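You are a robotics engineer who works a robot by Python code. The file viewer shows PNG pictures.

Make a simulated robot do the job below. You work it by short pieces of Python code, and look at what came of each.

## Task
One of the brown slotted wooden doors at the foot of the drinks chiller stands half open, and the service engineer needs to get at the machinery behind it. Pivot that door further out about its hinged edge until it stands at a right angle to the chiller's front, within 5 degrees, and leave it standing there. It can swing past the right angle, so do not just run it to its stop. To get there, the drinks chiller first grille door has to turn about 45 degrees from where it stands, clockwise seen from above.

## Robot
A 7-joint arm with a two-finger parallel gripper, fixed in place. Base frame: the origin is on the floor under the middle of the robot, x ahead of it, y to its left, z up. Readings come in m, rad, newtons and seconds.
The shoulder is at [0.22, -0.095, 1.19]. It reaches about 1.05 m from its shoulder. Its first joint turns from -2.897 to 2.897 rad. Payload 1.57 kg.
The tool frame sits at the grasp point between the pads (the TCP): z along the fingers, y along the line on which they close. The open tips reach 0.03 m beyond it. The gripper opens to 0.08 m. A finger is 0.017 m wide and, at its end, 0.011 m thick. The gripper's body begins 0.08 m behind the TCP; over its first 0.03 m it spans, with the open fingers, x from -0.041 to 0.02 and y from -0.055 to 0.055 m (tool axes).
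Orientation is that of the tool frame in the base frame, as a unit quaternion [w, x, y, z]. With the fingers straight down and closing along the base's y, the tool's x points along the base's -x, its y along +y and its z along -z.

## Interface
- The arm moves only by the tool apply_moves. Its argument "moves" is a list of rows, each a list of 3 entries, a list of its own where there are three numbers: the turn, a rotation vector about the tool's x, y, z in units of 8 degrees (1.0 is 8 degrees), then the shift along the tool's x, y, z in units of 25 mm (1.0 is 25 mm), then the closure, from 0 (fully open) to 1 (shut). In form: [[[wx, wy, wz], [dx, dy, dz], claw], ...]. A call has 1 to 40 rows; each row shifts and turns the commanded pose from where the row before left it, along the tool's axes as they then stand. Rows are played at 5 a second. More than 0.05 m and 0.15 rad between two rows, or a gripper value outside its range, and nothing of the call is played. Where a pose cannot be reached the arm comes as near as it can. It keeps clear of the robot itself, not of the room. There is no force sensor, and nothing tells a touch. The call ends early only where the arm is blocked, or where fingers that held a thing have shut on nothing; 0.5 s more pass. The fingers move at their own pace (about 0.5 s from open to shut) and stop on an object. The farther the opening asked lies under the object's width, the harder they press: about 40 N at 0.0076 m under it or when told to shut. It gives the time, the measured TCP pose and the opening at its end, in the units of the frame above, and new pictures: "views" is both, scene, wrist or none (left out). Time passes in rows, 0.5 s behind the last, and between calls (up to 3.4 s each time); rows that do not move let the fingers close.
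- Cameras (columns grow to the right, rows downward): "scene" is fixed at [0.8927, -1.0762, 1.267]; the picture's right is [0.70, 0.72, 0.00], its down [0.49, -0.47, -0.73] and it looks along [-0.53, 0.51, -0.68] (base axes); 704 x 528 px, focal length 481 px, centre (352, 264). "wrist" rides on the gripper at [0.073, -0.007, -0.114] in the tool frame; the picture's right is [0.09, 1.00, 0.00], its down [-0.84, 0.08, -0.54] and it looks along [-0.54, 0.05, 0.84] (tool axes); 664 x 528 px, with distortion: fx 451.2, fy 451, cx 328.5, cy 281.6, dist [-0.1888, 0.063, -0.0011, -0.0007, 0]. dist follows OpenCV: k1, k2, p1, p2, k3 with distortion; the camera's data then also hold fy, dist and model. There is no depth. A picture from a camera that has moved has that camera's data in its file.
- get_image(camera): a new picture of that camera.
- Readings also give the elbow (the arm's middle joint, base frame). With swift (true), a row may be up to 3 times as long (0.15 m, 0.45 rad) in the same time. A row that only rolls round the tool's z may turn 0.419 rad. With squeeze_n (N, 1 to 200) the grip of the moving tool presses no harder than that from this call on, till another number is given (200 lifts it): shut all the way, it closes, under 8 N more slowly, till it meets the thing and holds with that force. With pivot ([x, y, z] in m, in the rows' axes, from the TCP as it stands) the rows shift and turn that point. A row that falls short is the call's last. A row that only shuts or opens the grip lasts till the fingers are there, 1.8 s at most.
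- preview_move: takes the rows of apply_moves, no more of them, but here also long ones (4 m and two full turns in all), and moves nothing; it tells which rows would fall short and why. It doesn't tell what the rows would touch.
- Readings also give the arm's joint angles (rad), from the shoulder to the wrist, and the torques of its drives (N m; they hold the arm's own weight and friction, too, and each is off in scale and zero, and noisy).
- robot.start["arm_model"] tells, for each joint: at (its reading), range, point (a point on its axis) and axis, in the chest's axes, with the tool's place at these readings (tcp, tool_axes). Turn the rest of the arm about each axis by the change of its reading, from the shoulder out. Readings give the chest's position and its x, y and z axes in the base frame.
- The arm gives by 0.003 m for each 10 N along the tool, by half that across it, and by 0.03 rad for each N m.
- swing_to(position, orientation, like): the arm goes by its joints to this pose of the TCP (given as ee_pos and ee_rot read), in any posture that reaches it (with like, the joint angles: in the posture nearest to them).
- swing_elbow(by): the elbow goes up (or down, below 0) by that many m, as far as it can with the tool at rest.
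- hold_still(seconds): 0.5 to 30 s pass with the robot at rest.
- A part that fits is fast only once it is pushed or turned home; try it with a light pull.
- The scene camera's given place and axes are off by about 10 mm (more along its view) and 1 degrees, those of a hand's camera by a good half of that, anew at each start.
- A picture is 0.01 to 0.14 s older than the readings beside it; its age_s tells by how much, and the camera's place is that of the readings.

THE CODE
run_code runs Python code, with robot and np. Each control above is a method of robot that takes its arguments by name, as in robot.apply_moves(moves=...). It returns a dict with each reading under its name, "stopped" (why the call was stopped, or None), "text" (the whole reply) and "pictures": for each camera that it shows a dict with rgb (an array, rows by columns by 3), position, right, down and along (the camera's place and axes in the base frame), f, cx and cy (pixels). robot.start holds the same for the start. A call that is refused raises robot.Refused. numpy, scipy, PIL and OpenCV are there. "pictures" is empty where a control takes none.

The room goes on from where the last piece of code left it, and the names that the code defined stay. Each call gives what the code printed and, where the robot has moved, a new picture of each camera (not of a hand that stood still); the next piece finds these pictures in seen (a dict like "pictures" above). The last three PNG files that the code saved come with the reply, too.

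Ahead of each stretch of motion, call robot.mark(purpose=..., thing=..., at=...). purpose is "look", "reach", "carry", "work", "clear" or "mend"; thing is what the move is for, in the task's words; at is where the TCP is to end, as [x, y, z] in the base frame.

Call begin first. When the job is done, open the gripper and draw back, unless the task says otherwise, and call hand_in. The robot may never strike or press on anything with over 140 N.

Request:
begin()

```text
The code runs in /workdir/runs/start0.
time_s: 0.0
ee_pos: [0.0354, -0.4786, 0.8526]
ee_rot: [0.0, 0.0, 1.0, 0.001]
finger_gap: 0.0801
joint angles: [2.019, 0.815, -0.003, 2.224, 0.003, 0.119, -2.084]
joint torques: [-0.1, -22.18, -0.14, -1.7, 0.0, -0.09, 0.07]
elbow: [0.0702, -0.4078, 1.4596]
chest position: [0.221, -0.0021, 1.1896]
chest axes: [[1.0, -0.0004, -0.0004], [0.0004, 1.0, 0.0016], [0.0004, -0.0016, 1.0]]
at 0 s; pictures: scene, wrist
```

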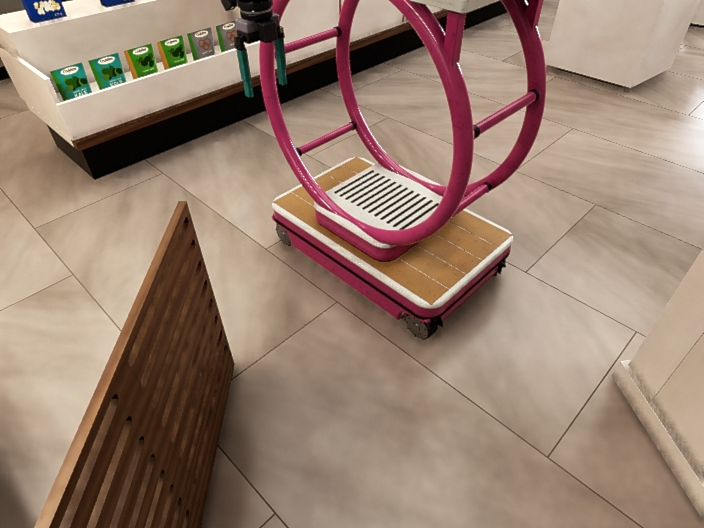

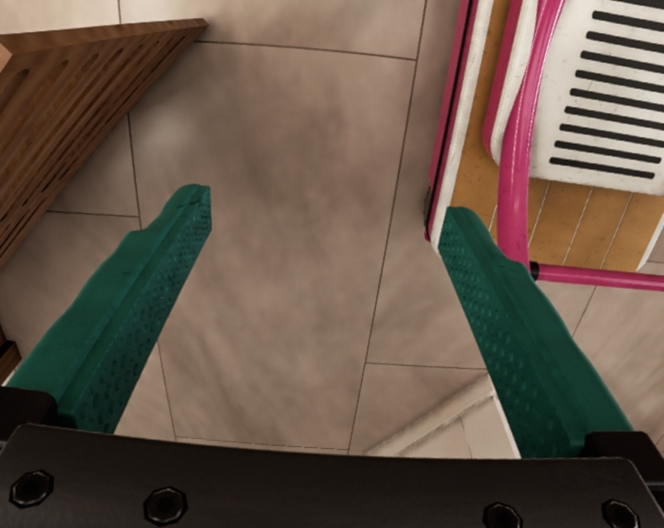

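```python
from PIL import Image
s=robot.start
print(s.keys())
print(s['text'])
print(s['arm_model'])
for k,p in s['pictures'].items():
    print(k,{a:b for a,b in p.items() if a!='rgb'})
    Image.fromarray(p['rgb']).resize((p['rgb'].shape[1]*2,p['rgb'].shape[0]*2),Image.LANCZOS).save(f'{k}0.png')
```

```text
dict_keys(['stopped', 'text', 'time_s', 'ee_pos', 'ee_rot', 'finger_gap', 'joint angles', 'joint torques', 'elbow', 'chest position', 'chest axes', 'pictures', 'arm_model'])
time_s: 0.0
ee_pos: [0.0354, -0.4786, 0.8526]
ee_rot: [0.0, 0.0, 1.0, 0.001]
finger_gap: 0.0801
joint angles: [2.019, 0.815, -0.003, 2.224, 0.003, 0.119, -2.084]
joint torques: [-0.1, -22.18, -0.14, -1.7, 0.0, -0.09, 0.07]
elbow: [0.0702, -0.4078, 1.4596]
chest position: [0.221, -0.0021, 1.1896]
chest axes: [[1.0, -0.0004, -0.0004], [0.0004, 1.0, 0.0016], [0.0004, -0.0016, 1.0]]
{'at': [2.01882, 0.81542, -0.00419, 2.22355, 0.00297, 0.11798, -2.0834], 'range': [[-2.86234, 2.86234], [-1.46608, 2.05949], [-2.56563, 2.56563], [0.03491, 2.56563], [-2.86234, 2.86234], [-2.86234, 2.86234], [-3.00197, 3.00197]], 'point': [[-0.0004, -0.0933, -0.1493], [-0.0005, -0.0931, 0.0007], [-0.0417, -0.1785, 0.0902], [-0.1499, -0.4028, 0.2696], [-0.1732, -0.4505, 0.1511], [-0.1855, -0.4748, -0.1095], [-0.1855, -0.4749, -0.1795]], 'axis': [[0.0004, -0.0016, -1.0], [0.9013, -0.4332, 0.0011], [-0.3157, -0.655, 0.6865], [0.9, -0.4358, -0.0019], [-0.047, -0.0925, -0.9946], [0.7548, -0.4259, -0.4989], [0.0005, -0.0022, -1.0]], 'slides': [False, False, False, False, False, False, False], 'tcp': [-0.1854, -0.4752, -0.3345], 'tool_axes': [[-1.0, 0.0002, -0.0005], [0.0002, 1.0, -0.0022], [0.0005, -0.0022, -1.0]]}
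scene {'position': array([ 0.8927, -1.0762,  1.267 ]), 'right': array([0.696, 0.718, 0.   ]), 'down': array([ 0.4895, -0.4745, -0.7317]), 'along': array([-0.5253,  0.5093, -0.6817]), 'f': 481.3, 'cx': 352.0, 'cy': 264.0, 'age_s': 0.121}
wrist {'position': array([-0.0386, -0.4854,  0.9659]), 'right': array([-0.0928,  0.9957,  0.0021]), 'down': array([0.8375, 0.0769, 0.5411]), 'along': array([ 0.5386,  0.052 , -0.8409]), 'f': 451.2, 'cx': 328.5, 'cy': 281.6, 'fy': 451.0, 'dist': array([-0.1888,  0.063 , -0.0011, -0.0007,  0.    ]), 'model': 'radial', 'age_s': 0.111}
at 0 s; pictures: scene0.png, wrist0.png
```

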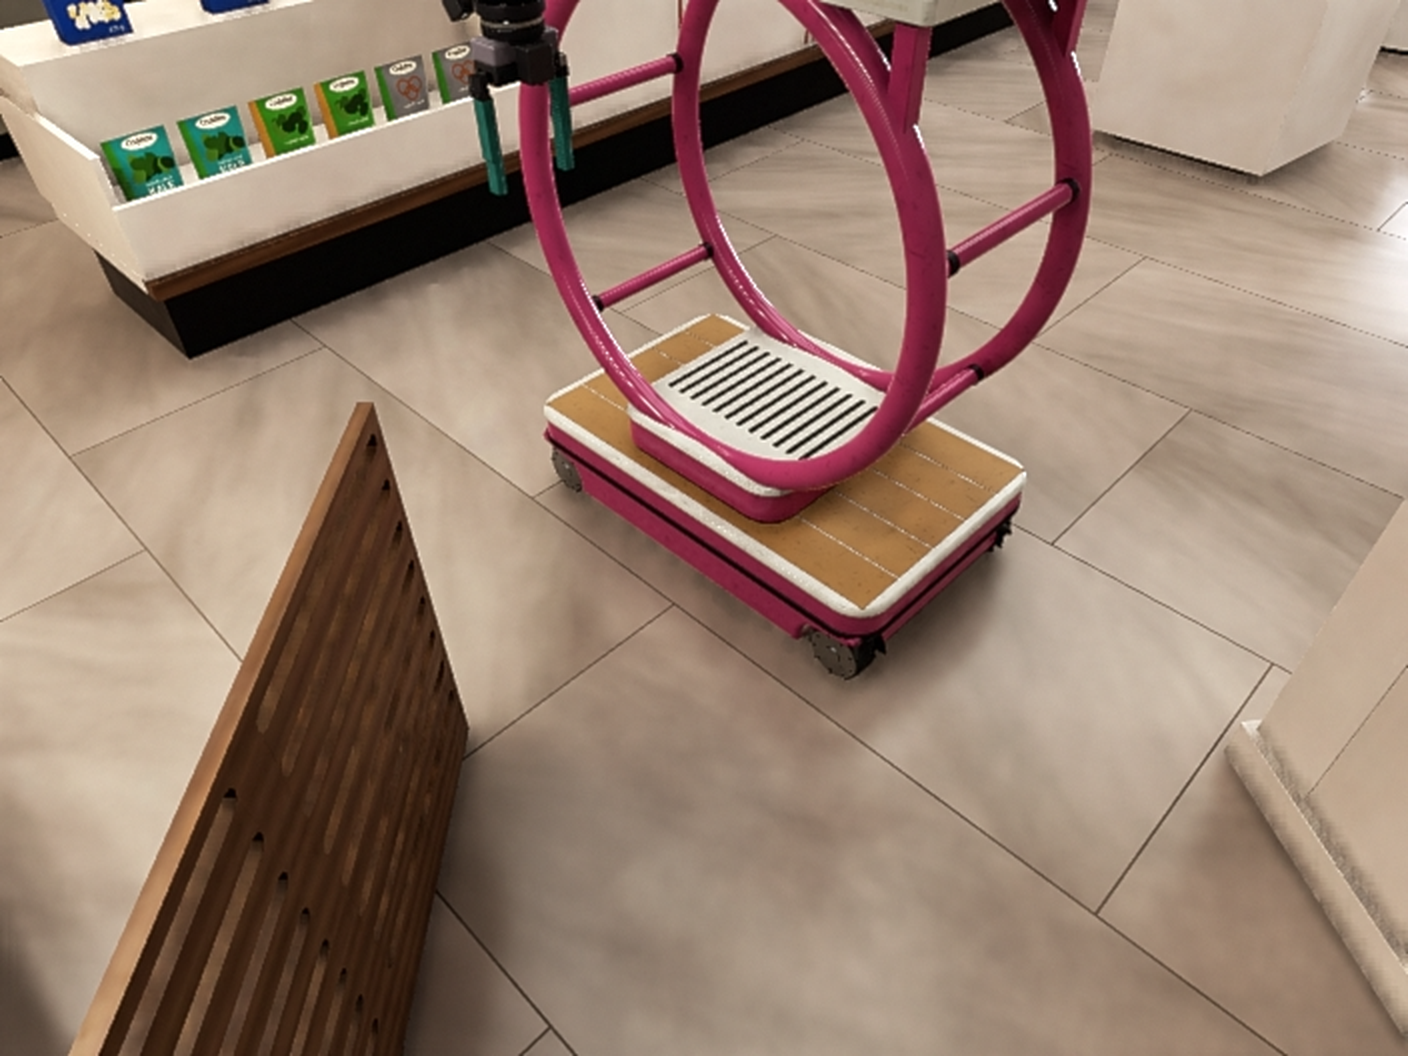

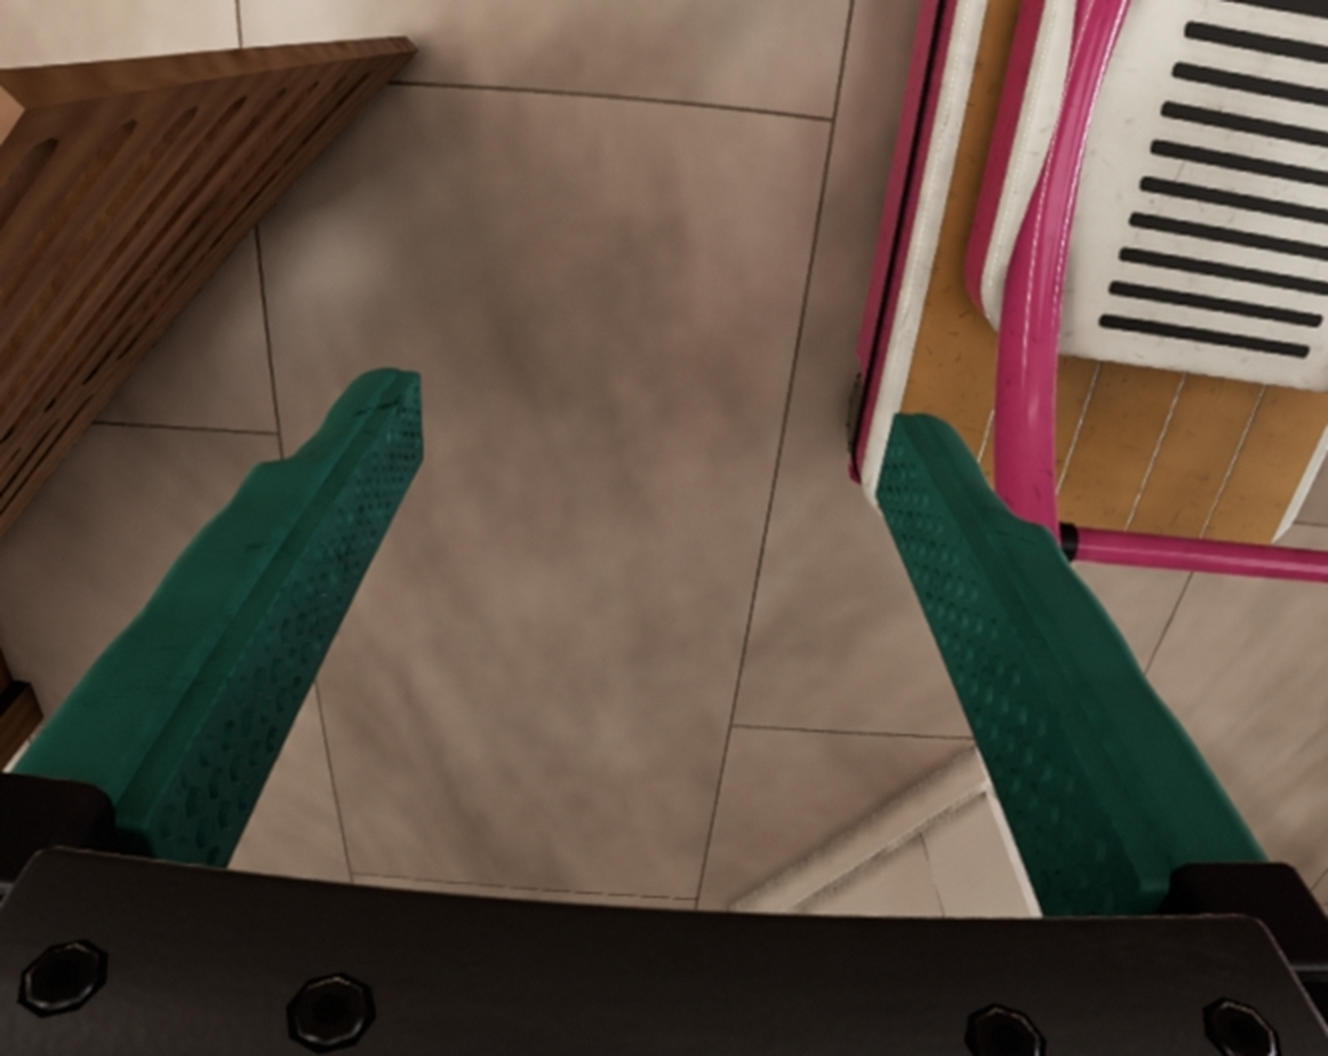

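```python
import cv2
def ray(p,u,v):
    if 'dist' in p and p['dist'] is not None:
        K=np.array([[p['f'],0,p['cx']],[0,p['fy'],p['cy']],[0,0,1]])
        x,y=cv2.undistortPointsIter(np.array([[[u,v]]],float),K,np.array(p['dist']),None,None,(3,100,1e-9))[0,0]
    else:
        x=(u-p['cx'])/p['f'];y=(v-p['cy'])/p['f']
    d=np.array(p['along'])+x*np.array(p['right'])+y*np.array(p['down'])
    return np.array(p['position']),d/np.linalg.norm(d)
def onz(p,u,v,z):
    o,d=ray(p,u,v);return o+d*(z-o[2])/d[2]
def proj(p,P):
    q=np.array(P)-p['position'];c=np.array([q@p['right'],q@p['down'],q@p['along']])
    if 'dist' in p and p['dist'] is not None:
        K=np.array([[p['f'],0,p['cx']],[0,p['fy'],p['cy']],[0,0,1]])
        return cv2.projectPoints(c[None],np.zeros(3),np.zeros(3),K,np.array(p['dist']))[0][0,0]
    return np.array([p['cx']+p['f']*c[0]/c[2],p['cy']+p['f']*c[1]/c[2]])
def tri(*rs):
    A=np.zeros((3,3));b=np.zeros(3)
    for o,d in rs:
        M=np.eye(3)-np.outer(d,d);A+=M;b+=M@o
    P=np.linalg.solve(A,b)
    return P,[np.linalg.norm(np.cross(P-o,d)) for o,d in rs]
np.set_printoptions(precision=4,suppress=True)
S=s['pictures']['scene'];W=s['pictures']['wrist']
print('top inner corner',tri(ray(S,187,201.5),ray(W,12,55)))
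print('bottom corner',tri(ray(S,234,365),ray(W,208.5,24.5)))
def crop(p,box,k,name,g=1.0):
    im=p['rgb'][box[1]:box[3],box[0]:box[2]].astype(float)/255
    im=(im**g*255).astype(np.uint8)
    Image.fromarray(im).resize((im.shape[1]*k,im.shape[0]*k),Image.BICUBIC).save(name)
for n,uv in dict(a=(337,302.5),b=(549,456),c=(636,332),d=(72.5,275),e=(275,513),f=(36,228),g=(162,174),h=(233,379)).items(): print(n,onz(S,*uv,0))
for n,uv in dict(a=(416,60),b=(367,362.5),c=(138.5,216.5),d=(348,449),e=(176,438),f=(120,20),g=(20,355),h=(0,382)).items(): print(n,onz(W,*uv,0))
crop(W,(0,230,120,430),6,'c1.png',0.6)
crop(S,(150,180,260,400),5,'c2.png',0.7)
crop(W,(0,0,230,120),6,'c3.png',0.7)
```

```text
top inner corner (array([-0.0017, -0.7205,  0.6287]), [np.float64(0.0050284062837928495), np.float64(0.005028406283792786)])
bottom corner (array([ 0.0005, -0.7192,  0.0056]), [np.float64(0.005384104587862961), np.float64(0.005384104587863009)])
a [ 0.0235 -0.3077  0.    ]
b [ 0.8339 -0.2773  0.    ]
c [0.8193 0.3213 0.    ]
d [-0.7732 -0.9284  0.    ]
e [ 0.4345 -0.8982  0.    ]
f [-1.1663 -0.9279  0.    ]
g [-1.1805 -0.3447  0.    ]
h [ 0.0341 -0.7531  0.    ]
a [ 0.0355 -0.2992  0.    ]
b [ 0.8483 -0.2883  0.    ]
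c [ 0.4365 -0.8983  0.    ]
d [ 1.2624 -0.2939  0.    ]
e [ 1.2726 -0.8929  0.    ]
f [ 0.0013 -0.8964  0.    ]
g [ 0.9443 -1.3684  0.    ]
h [ 1.0835 -1.4898  0.    ]
at 0 s; pictures: c1.png, c2.png, c3.png
```

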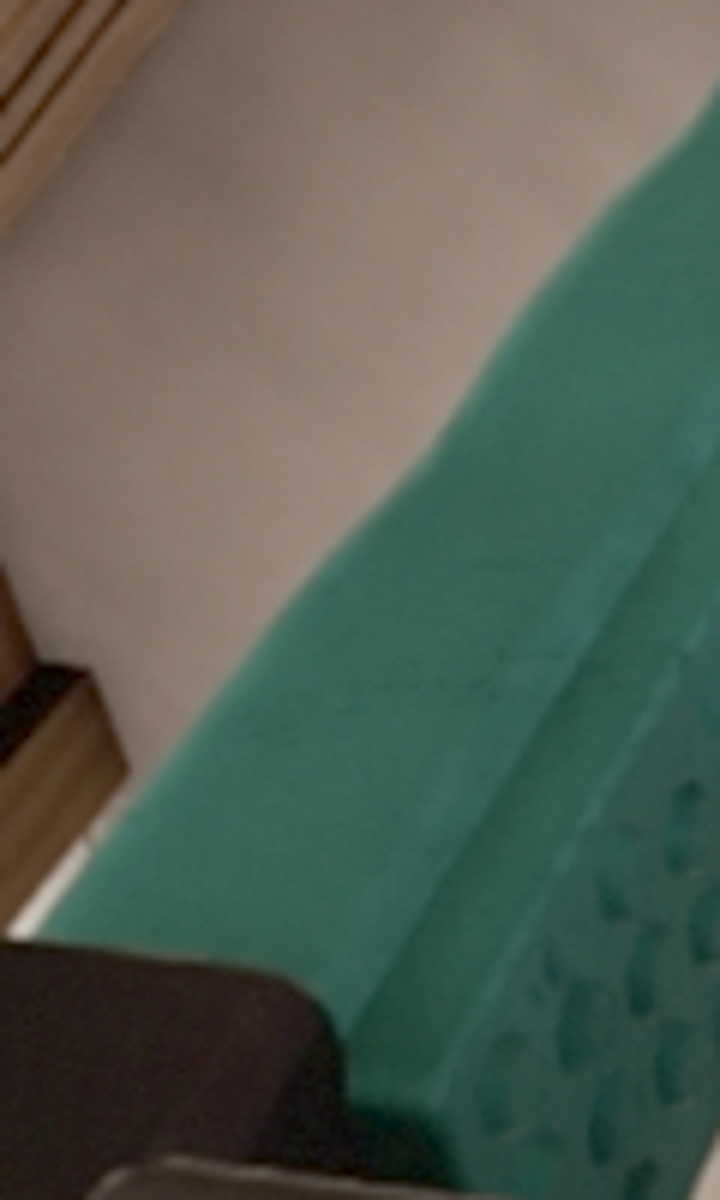

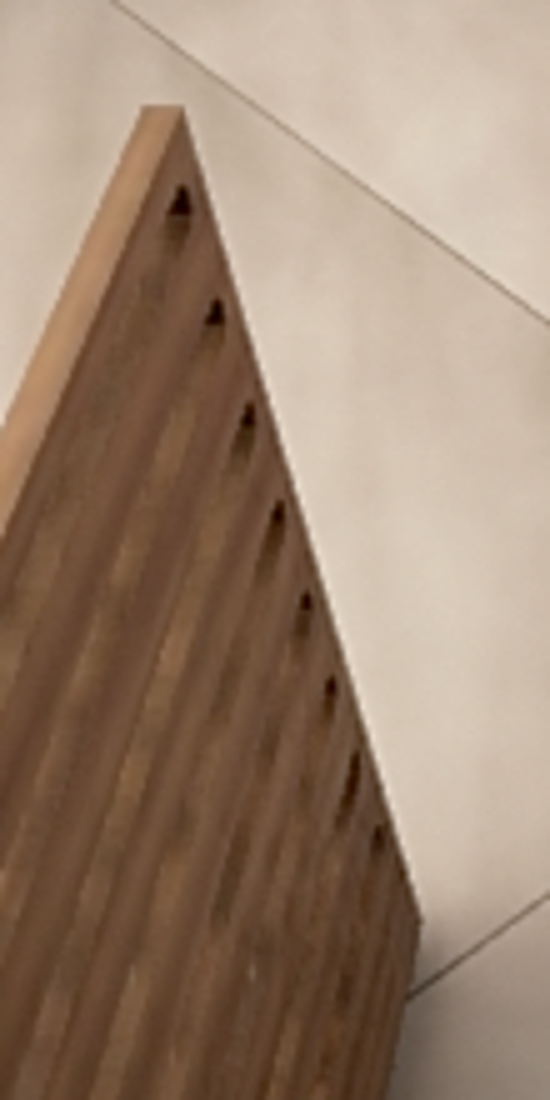

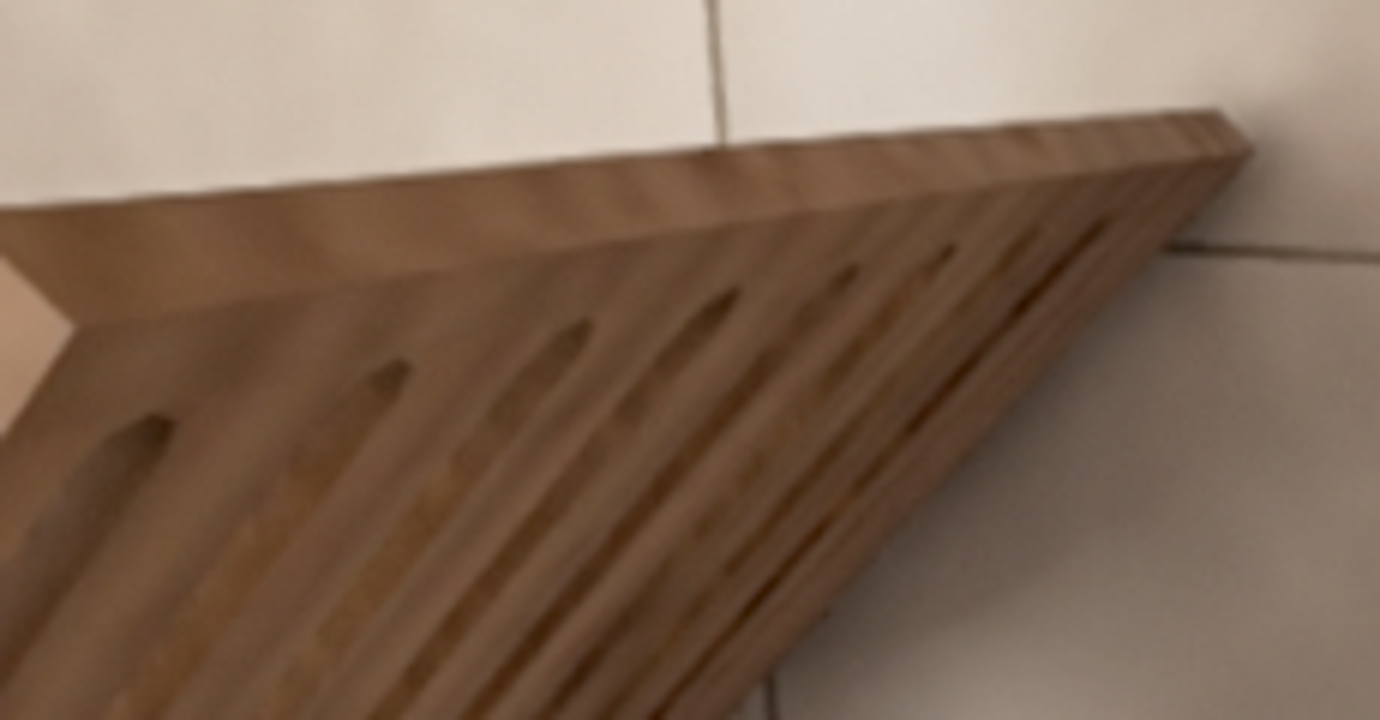

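```python
for uv in [(187,201),(178.5,201),(51,527),(34.5,527)]: print(uv,onz(S,*uv,0.629))
for uv in [(234,365),(202.5,527)]: print(uv,onz(S,*uv,0.01))
for uv in [(208.5,24.5),(203,18),(127,112),(46,211),(0,269)]: print(uv,onz(W,*uv,0.01))
for uv in [(0,323),(6,341),(15,341),(22,358)]: print(uv,onz(W,*uv,0.0))
def topview(p,z,xr,yr,res=0.003):
    xs=np.arange(xr[0],xr[1],res);ys=np.arange(yr[1],yr[0],-res)
    X,Y=np.meshgrid(xs,ys);P=np.stack([X,Y,np.full_like(X,z)],-1)-p['position']
    c=np.stack([P@p['right'],P@p['down'],P@p['along']],-1)
    x=c[...,0]/c[...,2];y=c[...,1]/c[...,2]
    if 'dist' in p:
        k1,k2,p1,p2,k3=p['dist'];r2=x*x+y*y;f=1+k1*r2+k2*r2*r2
        x,y=x*f+2*p1*x*y+p2*(r2+2*x*x),y*f+p1*(r2+2*y*y)+2*p2*x*y
    u=p['cx']+p['f']*x;v=p['cy']+p.get('fy',p['f'])*y
    u[c[...,2]<=0]=-100
    return cv2.remap(p['rgb'],u.astype(np.float32),v.astype(np.float32),cv2.INTER_LINEAR)
Image.fromarray(np.hstack([topview(S,0,(-1,1.6),(-2,0.6),.004),topview(W,0,(-1,1.6),(-2,0.6),.004)])).save('top.png')
```

```text
(187, 201) [-0.0089 -0.722   0.629 ]
(178.5, 201) [-0.0223 -0.7358  0.629 ]
(51, 527) [ 0.4838 -1.1936  0.629 ]
(34.5, 527) [ 0.4698 -1.2081  0.629 ]
(234, 365) [-0.0001 -0.7245  0.01  ]
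(202.5, 527) [ 0.3418 -1.0448  0.01  ]
(208.5, 24.5) [ 0.0033 -0.7135  0.01  ]
(203, 18) [-0.0083 -0.7243  0.01  ]
(127, 112) [ 0.1848 -0.8941  0.01  ]
(46, 211) [ 0.4324 -1.1356  0.01  ]
(0, 269) [ 0.6158 -1.3206  0.01  ]
(0, 323) [ 0.8191 -1.3954  0.    ]
(6, 341) [ 0.8905 -1.3994  0.    ]
(15, 341) [ 0.8862 -1.3666  0.    ]
(22, 358) [ 0.9567 -1.3654  0.    ]
at 0 s; pictures: top.png
```

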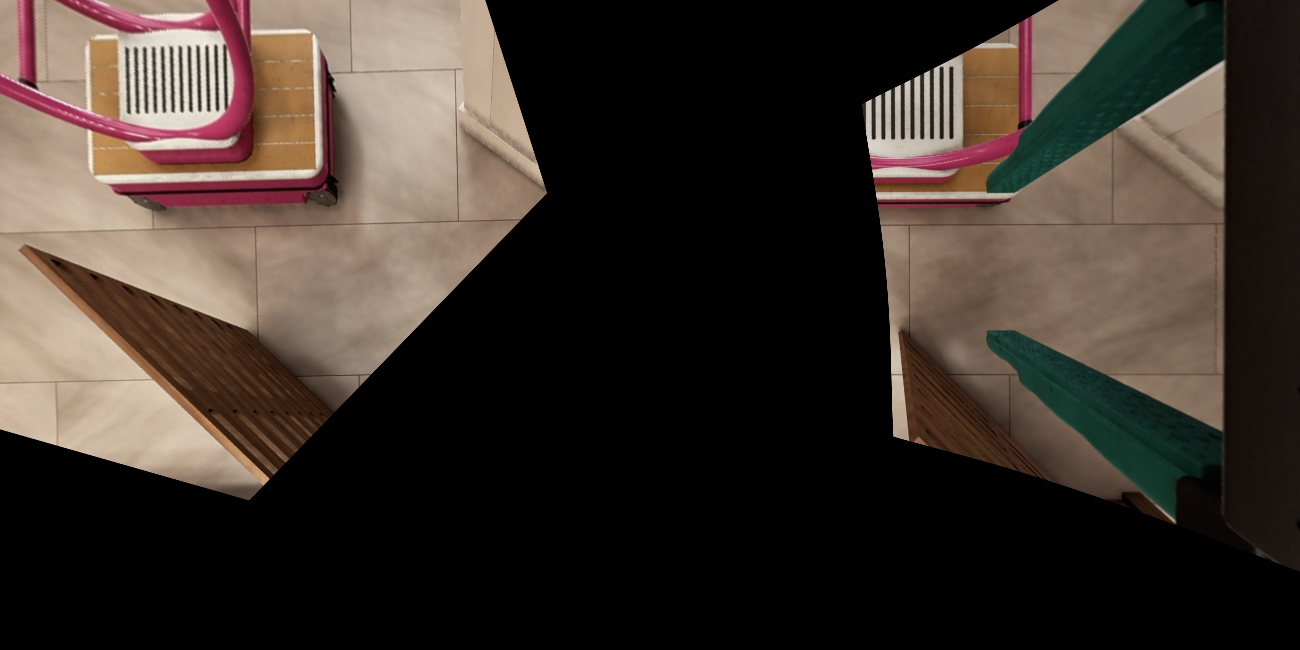

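```python
from scipy.spatial.transform import Rotation as Rot, Slerp
def Rq(q): return Rot.from_quat([q[1],q[2],q[3],q[0]]).as_matrix()
def Ryaw(a):
    a=np.radians(a);x=np.array([np.cos(a),np.sin(a),0]);z=np.array([0,0,-1.]);return np.stack([x,np.cross(z,x),z],1)
def rows_from(R0,p0,poses,claw):
    out=[]
    for i,(R,p) in enumerate(poses):
        w=Rot.from_matrix(R0.T@R).as_rotvec()/np.radians(8);d=R0.T@(p-p0)/0.025
        out.append([w.tolist(),d.tolist(),float(claw[i] if hasattr(claw,'__len__') else claw)]);R0,p0=R,p
    return out
def ease(n): 
    t=np.arange(1,n+1)/n;return 3*t*t-2*t**3
def line(R0,p0,R1,p1,n):
    sl=Slerp([0,1],Rot.from_matrix([R0,R1]))
    return [(sl(min(t,1)).as_matrix(),p0+(p1-p0)*t) for t in ease(n)]
R0=Rq(s['ee_rot']);p0=np.array(s['ee_pos'])
H=np.array([0.68,-1.40,0]);E=np.array([-0.004,-0.721,0])
u=(E-H)/np.linalg.norm(E-H)
G=E-0.06*u+[0,0,0.612]
pre=np.array([0.045,-0.725,0.76])
poses=line(R0,p0,Ryaw(135),pre,10)
poses+=line(Ryaw(135),pre,Ryaw(135),G,6)
for a in np.linspace(0,-48,21)[1:]:
    Q=Rot.from_euler('z',a,degrees=True).as_matrix();poses.append((Q@Ryaw(135),H+Q@(G-H)))
print(G,poses[-1][1])
r=robot.preview_move(moves=rows_from(R0,p0,poses,0));print(r['text'])
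```

```text
[ 0.0386 -0.7633  0.612 ] [ 0.724  -0.4973  0.612 ]
every row is in reach
at 0 s; pictures: scene, wrist
```

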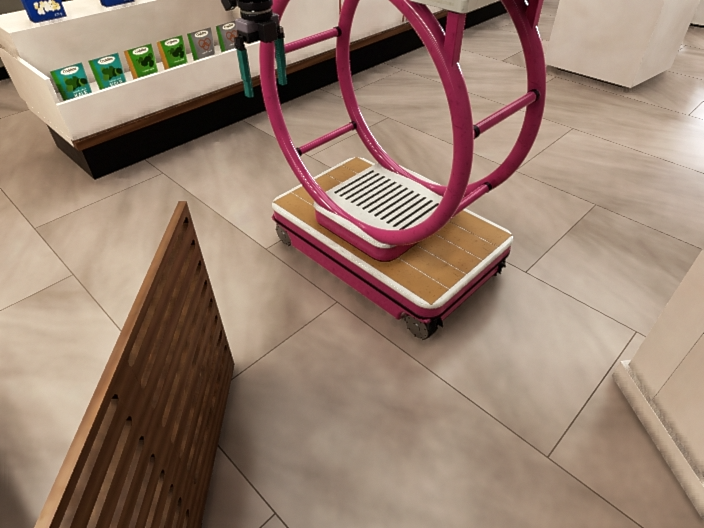

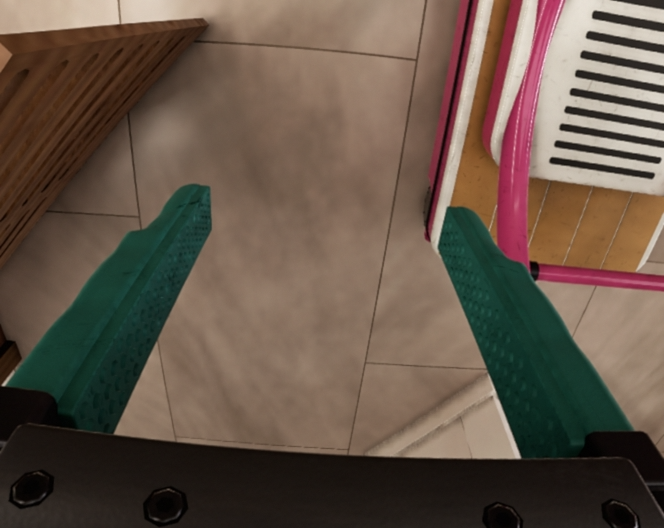

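```python
pre=np.array([0.042,-0.728,0.775])
poses=line(R0,p0,Ryaw(135),pre,11)
robot.mark(purpose="reach",thing="drinks chiller first grille door",at=G.tolist())
r1=robot.apply_moves(moves=rows_from(R0,p0,poses,0),views="both");print(r1['text'])
```

```text
time_s: 3.4
ee_pos: [0.0413, -0.7271, 0.7774]
ee_rot: [-0.002, 0.381, 0.924, 0.0]
finger_gap: 0.0801
joint angles: [1.693, 1.211, -0.244, 1.398, 0.246, 0.672, -1.529]
joint torques: [-0.03, -31.51, -2.26, -4.84, -0.06, -0.12, 0.03]
elbow: [0.1606, -0.5113, 1.3053]
joints allow a turn about the tool's z of: [5.236, -2.269]
chest position: [0.2211, -0.0026, 1.1896]
chest axes: [[1.0, 0.0, -0.0005], [0.0, 1.0, 0.0021], [0.0005, -0.0021, 1.0]]
at 3 s; pictures: scene, wrist
```

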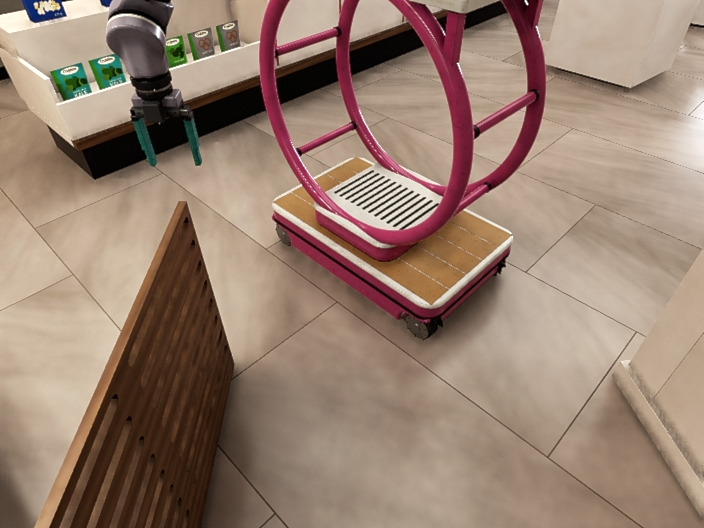

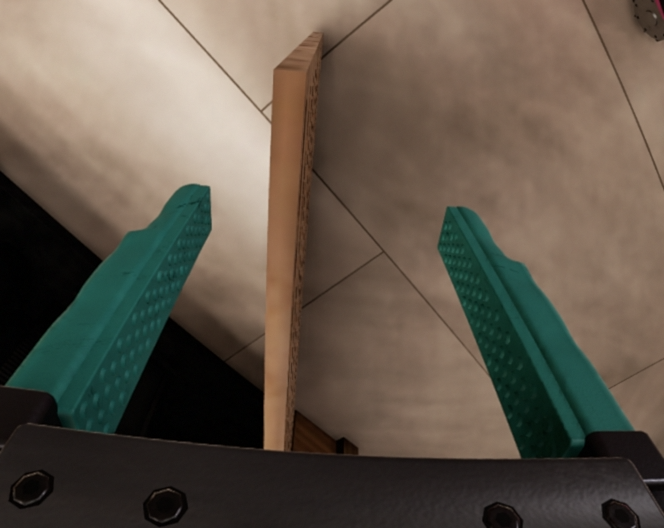

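```python
W1=seen['wrist'];S1=seen['scene']
print({a:b for a,b in W1.items() if a!='rgb'})
crop(W1,(200,320,400,470),7,'c1.png',0.5)
crop(W1,(250,10,370,130),8,'c2.png',0.8)
t=topview(W1,0,(-0.6,1.4),(-1.8,-0.2),.002);Image.fromarray(((t/255.)**.55*255).astype(np.uint8)).save('top.png')
print('top inner corner',tri(ray(W1,305.5,70),ray(W,12.5,54)))
print('bottom',tri(ray(W1,323.5,32),ray(W,208.5,24.5)))
for uv in [(0,170),(100,259),(170,318),(224,360),(262,390),(296,411),(335,440)]: print(uv,onz(W1,*uv,0))
for uv in [(305.5,70),(274,68),(263.5,448),(283,448)]: print(uv,onz(W1,*uv,0.629))
```

```text
{'position': array([-0.0145, -0.6801,  0.8912]), 'right': array([ 0.6373,  0.7706, -0.0025]), 'down': array([ 0.65  , -0.5359,  0.5388]), 'along': array([ 0.4139, -0.3451, -0.8424]), 'f': 451.2, 'cx': 328.5, 'cy': 281.6, 'fy': 451.0, 'dist': array([-0.1888,  0.063 , -0.0011, -0.0007,  0.    ]), 'model': 'radial', 'age_s': 0.106}
top inner corner (array([-0.0005, -0.7085,  0.6381]), [np.float64(0.00032328129250390166), np.float64(0.00032328129250390144)])
bottom (array([ 0.0037, -0.7101,  0.0238]), [np.float64(0.00105737006770683), np.float64(0.0010573700677068243)])
(0, 170) [-0.2684 -1.4218 -0.    ]
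(100, 259) [ 0.0276 -1.4252  0.    ]
(170, 318) [ 0.2521 -1.4259  0.    ]
(224, 360) [ 0.4377 -1.4216  0.    ]
(262, 390) [ 0.5842 -1.4218  0.    ]
(296, 411) [ 0.7104 -1.4062  0.    ]
(335, 440) [ 0.8891 -1.4039  0.    ]
(305.5, 70) [ 0.0003 -0.7095  0.629 ]
(274, 68) [-0.0117 -0.722   0.629 ]
(263.5, 448) [ 0.2188 -0.9533  0.629 ]
(283, 448) [ 0.2302 -0.9387  0.629 ]
at 3 s; pictures: c1.png, c2.png, top.png
```

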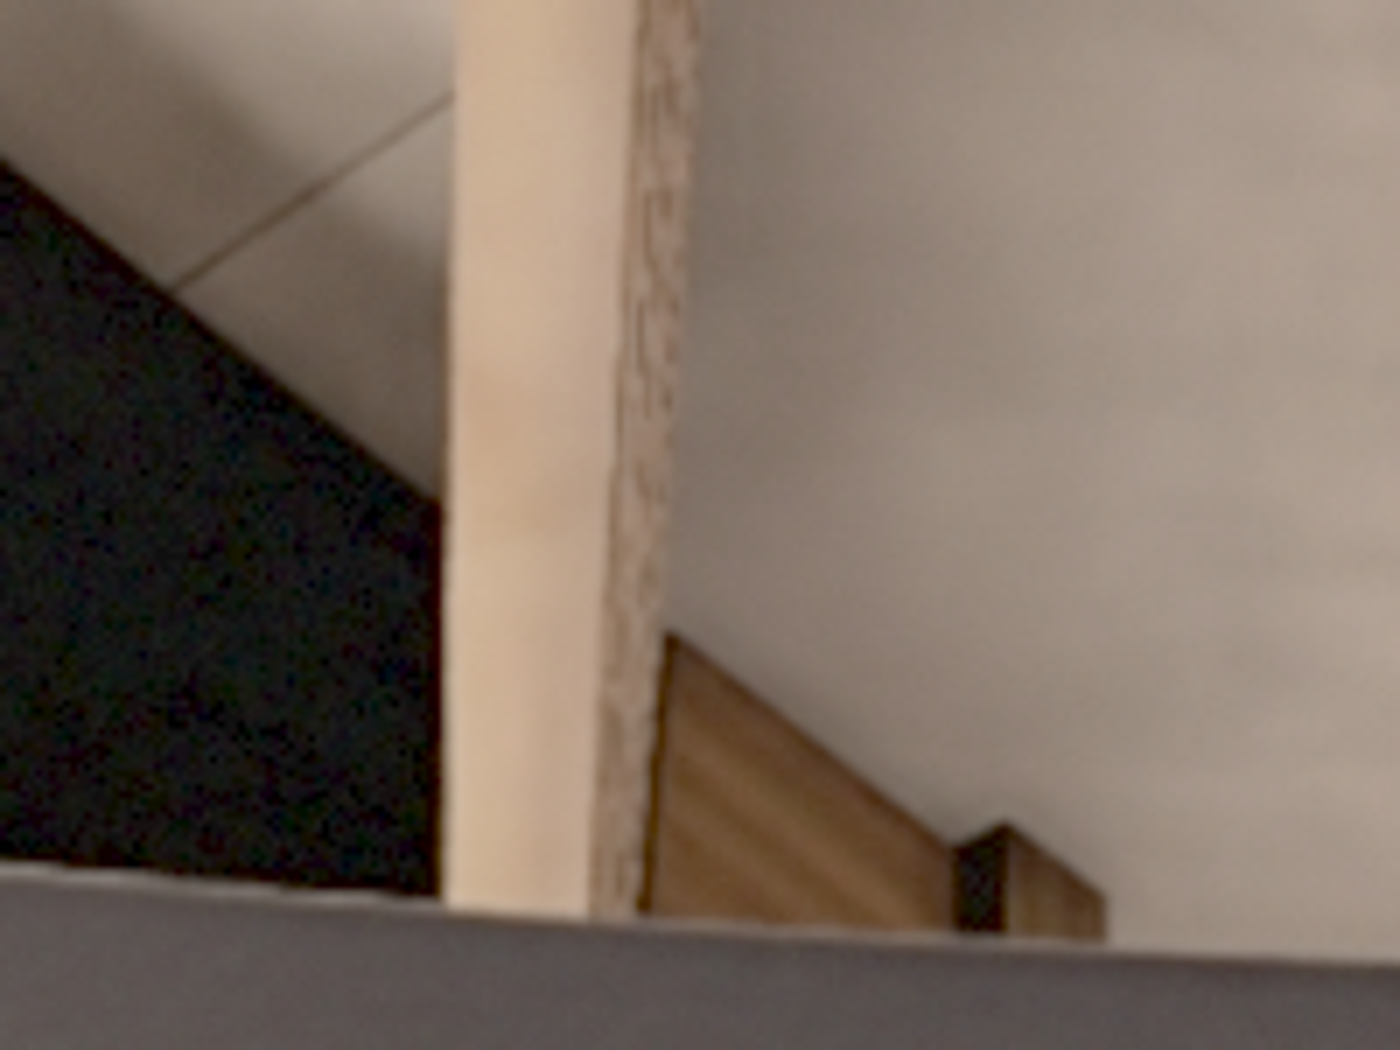

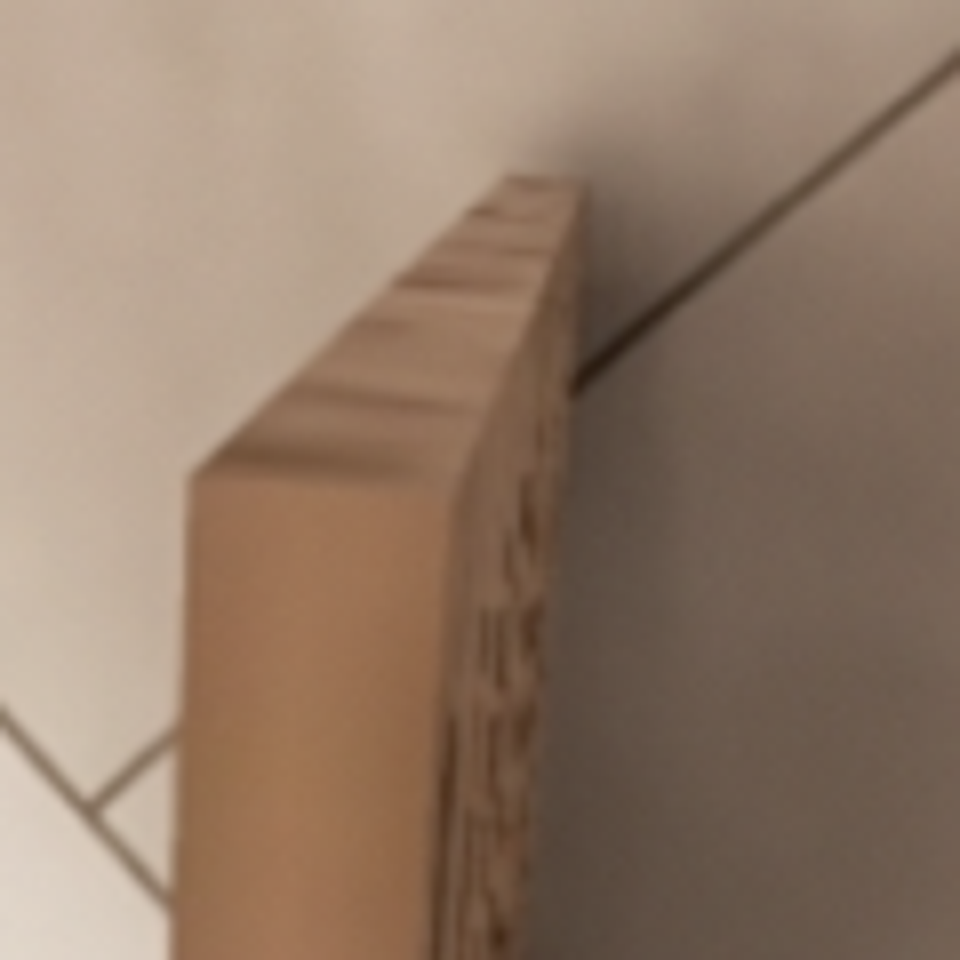

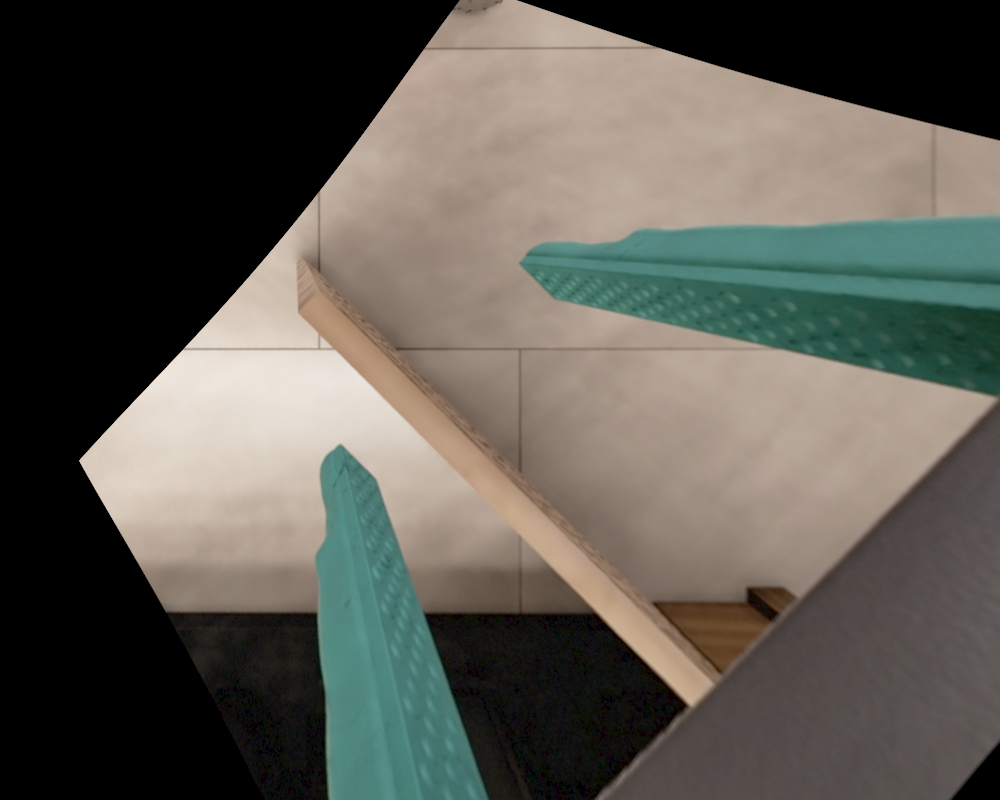

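```python
G=np.array([0.0365,-0.757,0.618])
Rc=Rq(r1['ee_rot']);pc=np.array(r1['ee_pos'])
n=8;poses=[]
sl=Slerp([0,1],Rot.from_matrix([Rc,Ryaw(135)]))
for t in ease(n):
    h=1-(1-min(t/0.8,1))**2
    p=pc+(G-pc)*np.array([h,h,t]);poses.append((sl(min(t,1)).as_matrix(),p))
rows=rows_from(Rc,pc,poses,0)+[[[0,0,0],[0,0,0],1.0]]
robot.mark(purpose="reach",thing="drinks chiller first grille door",at=G.tolist())
r2=robot.apply_moves(moves=rows,squeeze_n=18,views="both");print(r2['text'])
```

```text
time_s: 9.0
ee_pos: [0.0386, -0.755, 0.6181]
ee_rot: [0.002, 0.384, 0.923, -0.001]
finger_gap: 0.0181
joint angles: [1.733, 1.602, -0.229, 0.958, 0.229, 0.716, -1.464]
joint torques: [0.95, -32.31, -2.03, -6.37, -0.1, 0.06, 0.09]
elbow: [0.1388, -0.5194, 1.1353]
joints allow a turn about the tool's z of: [4.887, -1.92]
chest position: [0.221, -0.0026, 1.1896]
chest axes: [[1.0, 0.0, -0.0005], [0.0, 1.0, 0.0021], [0.0005, -0.0021, 1.0]]
at 9 s; pictures: scene, wrist
```

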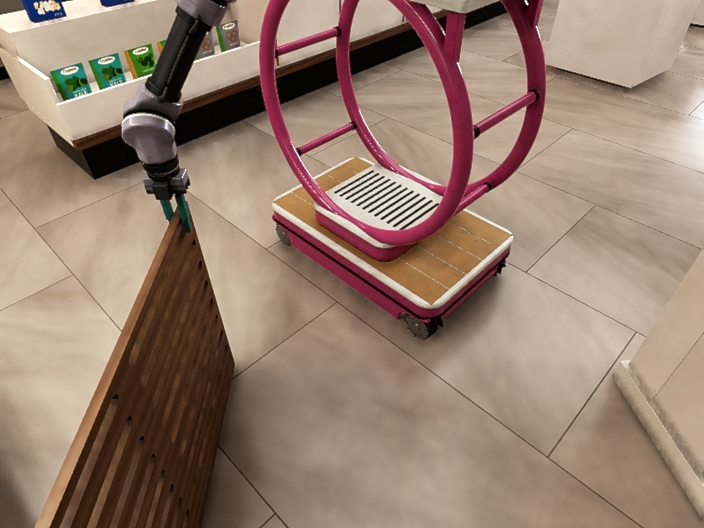

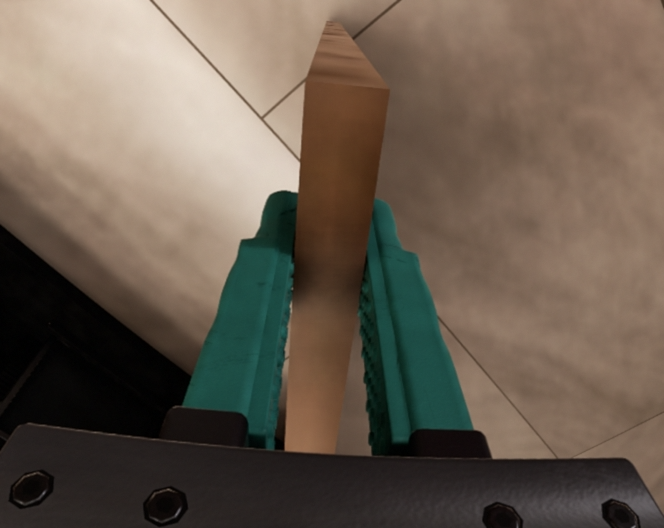

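```python
W2=seen['wrist']
H=np.array([0.691,-1.402,0])
Rc=Rq(r2['ee_rot']);pc=np.array(r2['ee_pos'])
poses=[]
for t in ease(34):
    Q=Rot.from_euler('z',-45*t,degrees=True).as_matrix();poses.append((Q@Rc,H+Q@(pc-H)))
rows=rows_from(Rc,pc,poses,1.0)
pv=robot.preview_move(moves=rows)['text'];print(pv,poses[-1][1])
if 'every row is in reach' in pv:
    robot.mark(purpose="work",thing="drinks chiller first grille door",at=poses[-1][1].tolist())
    r3=robot.apply_moves(moves=rows,views="both");print(r3['text'])
```

```text
every row is in reach [ 0.6872 -0.4832  0.6181]
time_s: 16.3
ee_pos: [0.6875, -0.4825, 0.6169]
ee_rot: [0.0, 0.708, 0.706, 0.0]
finger_gap: 0.0181
joint angles: [0.382, 1.546, -0.473, 1.323, 0.923, 0.628, 0.0]
joint torques: [4.49, -31.32, -9.14, -3.22, -0.25, -1.16, 0.03]
elbow: [0.616, -0.2752, 1.1613]
joints allow a turn about the tool's z of: [3.142, -4.363]
chest position: [0.221, -0.0011, 1.1892]
chest axes: [[1.0, 0.0002, -0.0011], [-0.0002, 1.0, 0.0011], [0.0011, -0.0011, 1.0]]
at 16 s; pictures: scene, wrist
```

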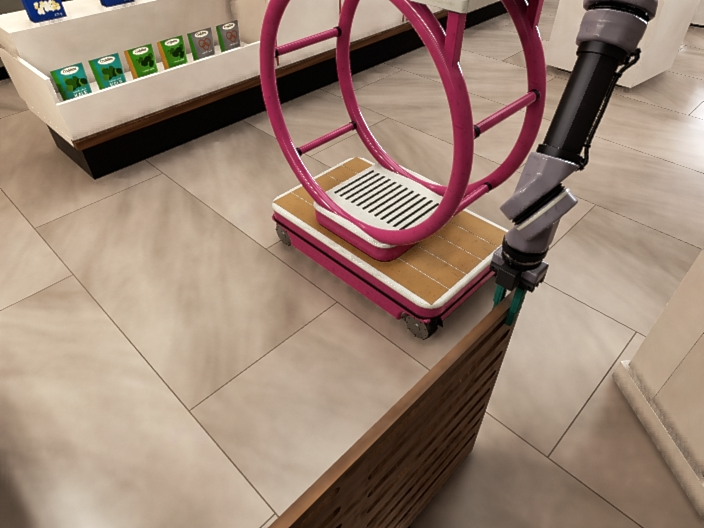

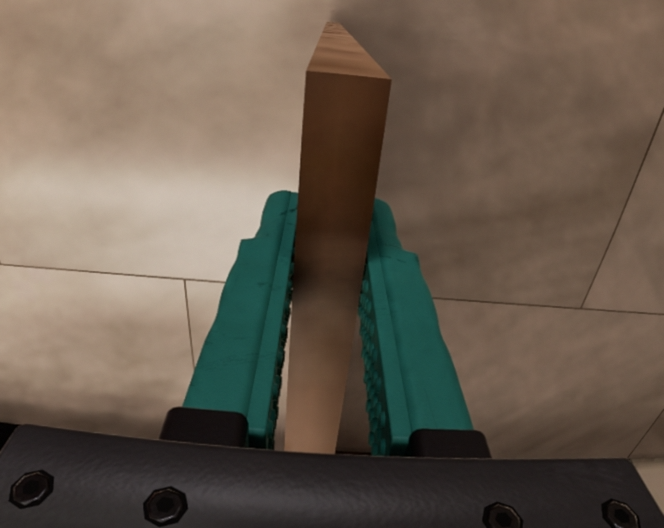

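```python
W3=seen['wrist'];S3=seen['scene']
def ang(a,b): return np.degrees(np.arctan2(a[1]-b[1],a[0]-b[0]))
print('wrist door',ang(onz(W3,307,70,.635),onz(W3,285,450,.635)),ang(onz(W3,391,79,.635),onz(W3,336,452,.635)))
print('wrist tile',ang(onz(W3,660,313.5,0),onz(W3,2,264,0)))
print('scene door',ang(onz(S3,494,308,.63),onz(S3,271,526,.63)),'tile',ang(onz(S3,549,456,0),onz(S3,162,174,0)))
Image.fromarray(np.hstack([topview(S3,0.0,(-.2,1.4),(-1.6,0.0),.0025),topview(W3,0,(-.2,1.4),(-1.6,0),.0025)])).save('top.png')
```

```text
wrist door 90.0865294147717 90.39729948905695
wrist tile -0.021022295654555132
scene door 91.42437403965452 tile 1.9161836244874826
at 16 s; pictures: top.png
```

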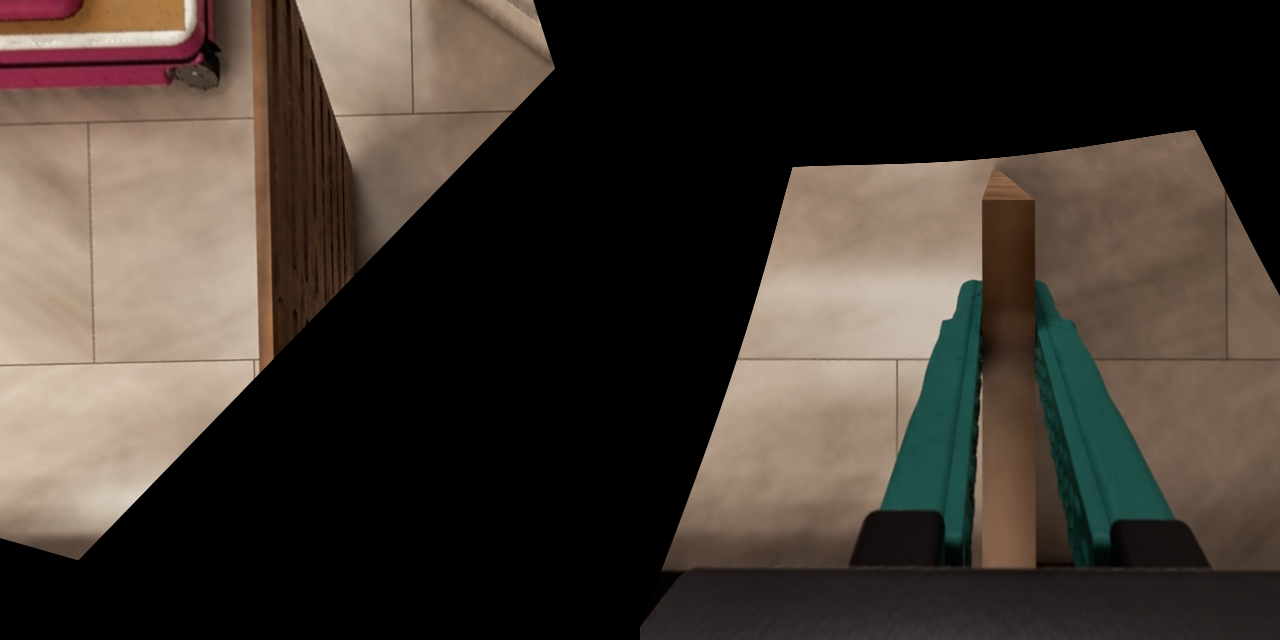

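```python
Rc=Rq(r3['ee_rot']);pc=np.array(r3['ee_pos'])
poses=[(Rc,pc+np.array([-0.03*t**3,0.04*t*t,0.21*t])) for t in ease(9)]
rows=[[[0,0,0],[0,0,0],0.0]]+rows_from(Rc,pc,poses,0.0)
pv=robot.preview_move(moves=rows)['text'];print(pv)
if 'every row is in reach' in pv:
    robot.mark(purpose="clear",thing="drinks chiller first grille door",at=poses[-1][1].tolist())
    r4=robot.apply_moves(moves=rows,views="both");print(r4['text'])
```

```text
every row is in reach
time_s: 19.6
ee_pos: [0.6551, -0.4419, 0.8265]
ee_rot: [0.0, 0.708, 0.706, 0.0]
finger_gap: 0.08
joint angles: [0.265, 1.077, -0.545, 1.806, 0.843, 0.656, -0.073]
joint torques: [-0.39, -26.44, -5.61, -3.16, -0.17, 0.0, 0.08]
elbow: [0.5982, -0.2188, 1.3648]
joints allow a turn about the tool's z of: [3.491, -4.538]
chest position: [0.221, -0.0012, 1.1892]
chest axes: [[1.0, 0.0, -0.0011], [0.0, 1.0, 0.0012], [0.0011, -0.0012, 1.0]]
at 20 s; pictures: scene, wrist
```

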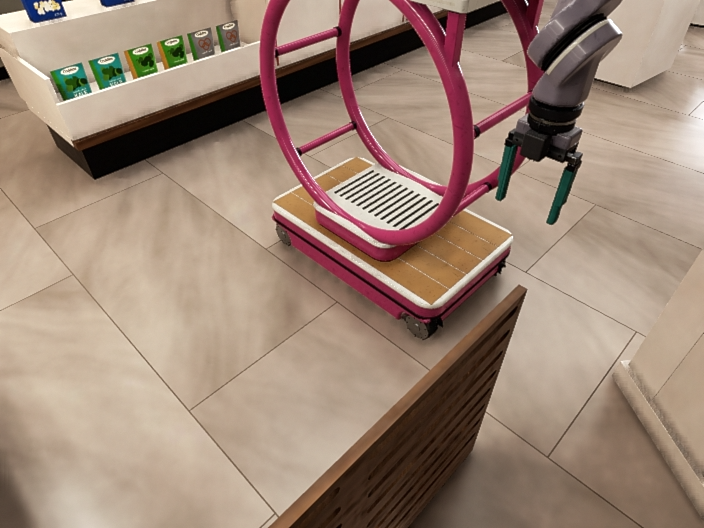

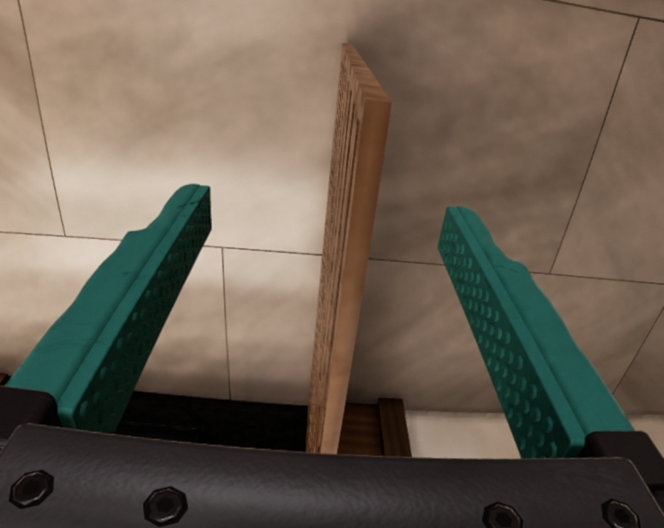

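```python
W4=seen['wrist'];S4=seen['scene']
d=ang(onz(W4,391,101,.635),onz(W4,337,453,.635));f=ang(onz(W4,306,405.5,0),onz(W4,135,391,0))
print(d,f,d-f)
g=robot.get_image(camera='scene');S5=g['pictures']['scene'];print(g.get('time_s'))
def edge(p,row):
    a=p['rgb'][row,250:520].astype(float)[:,2];return 250+np.argmin(a[2:]-a[:-2])+1
for p in (S3,r4['pictures']['scene'],S4,S5): print([int(edge(p,r)) for r in (360,400,450,500)])
```

```text
90.27510276615119 0.11468732983850265 90.16041543631269
None
[256, 398, 347, 263]
[256, 416, 347, 296]
[256, 416, 347, 296]
[256, 416, 347, 296]
at 20 s; pictures: none, as the robot has not moved
```

```python
def edge(p,row):
    a=cv2.medianBlur(p['rgb'],5)[row,250:520,2].astype(float);return 250+int(np.argmax(a<75))
for p in (S3,S4,S5): print([edge(p,r) for r in (400,425,450,475,500)])
```

```text
[400, 374, 348, 322, 297]
[400, 375, 348, 323, 297]
[400, 375, 348, 323, 297]
at 20 s; pictures: none, as the robot has not moved
```

Request:
hand_in()

```text
Handed in.
```

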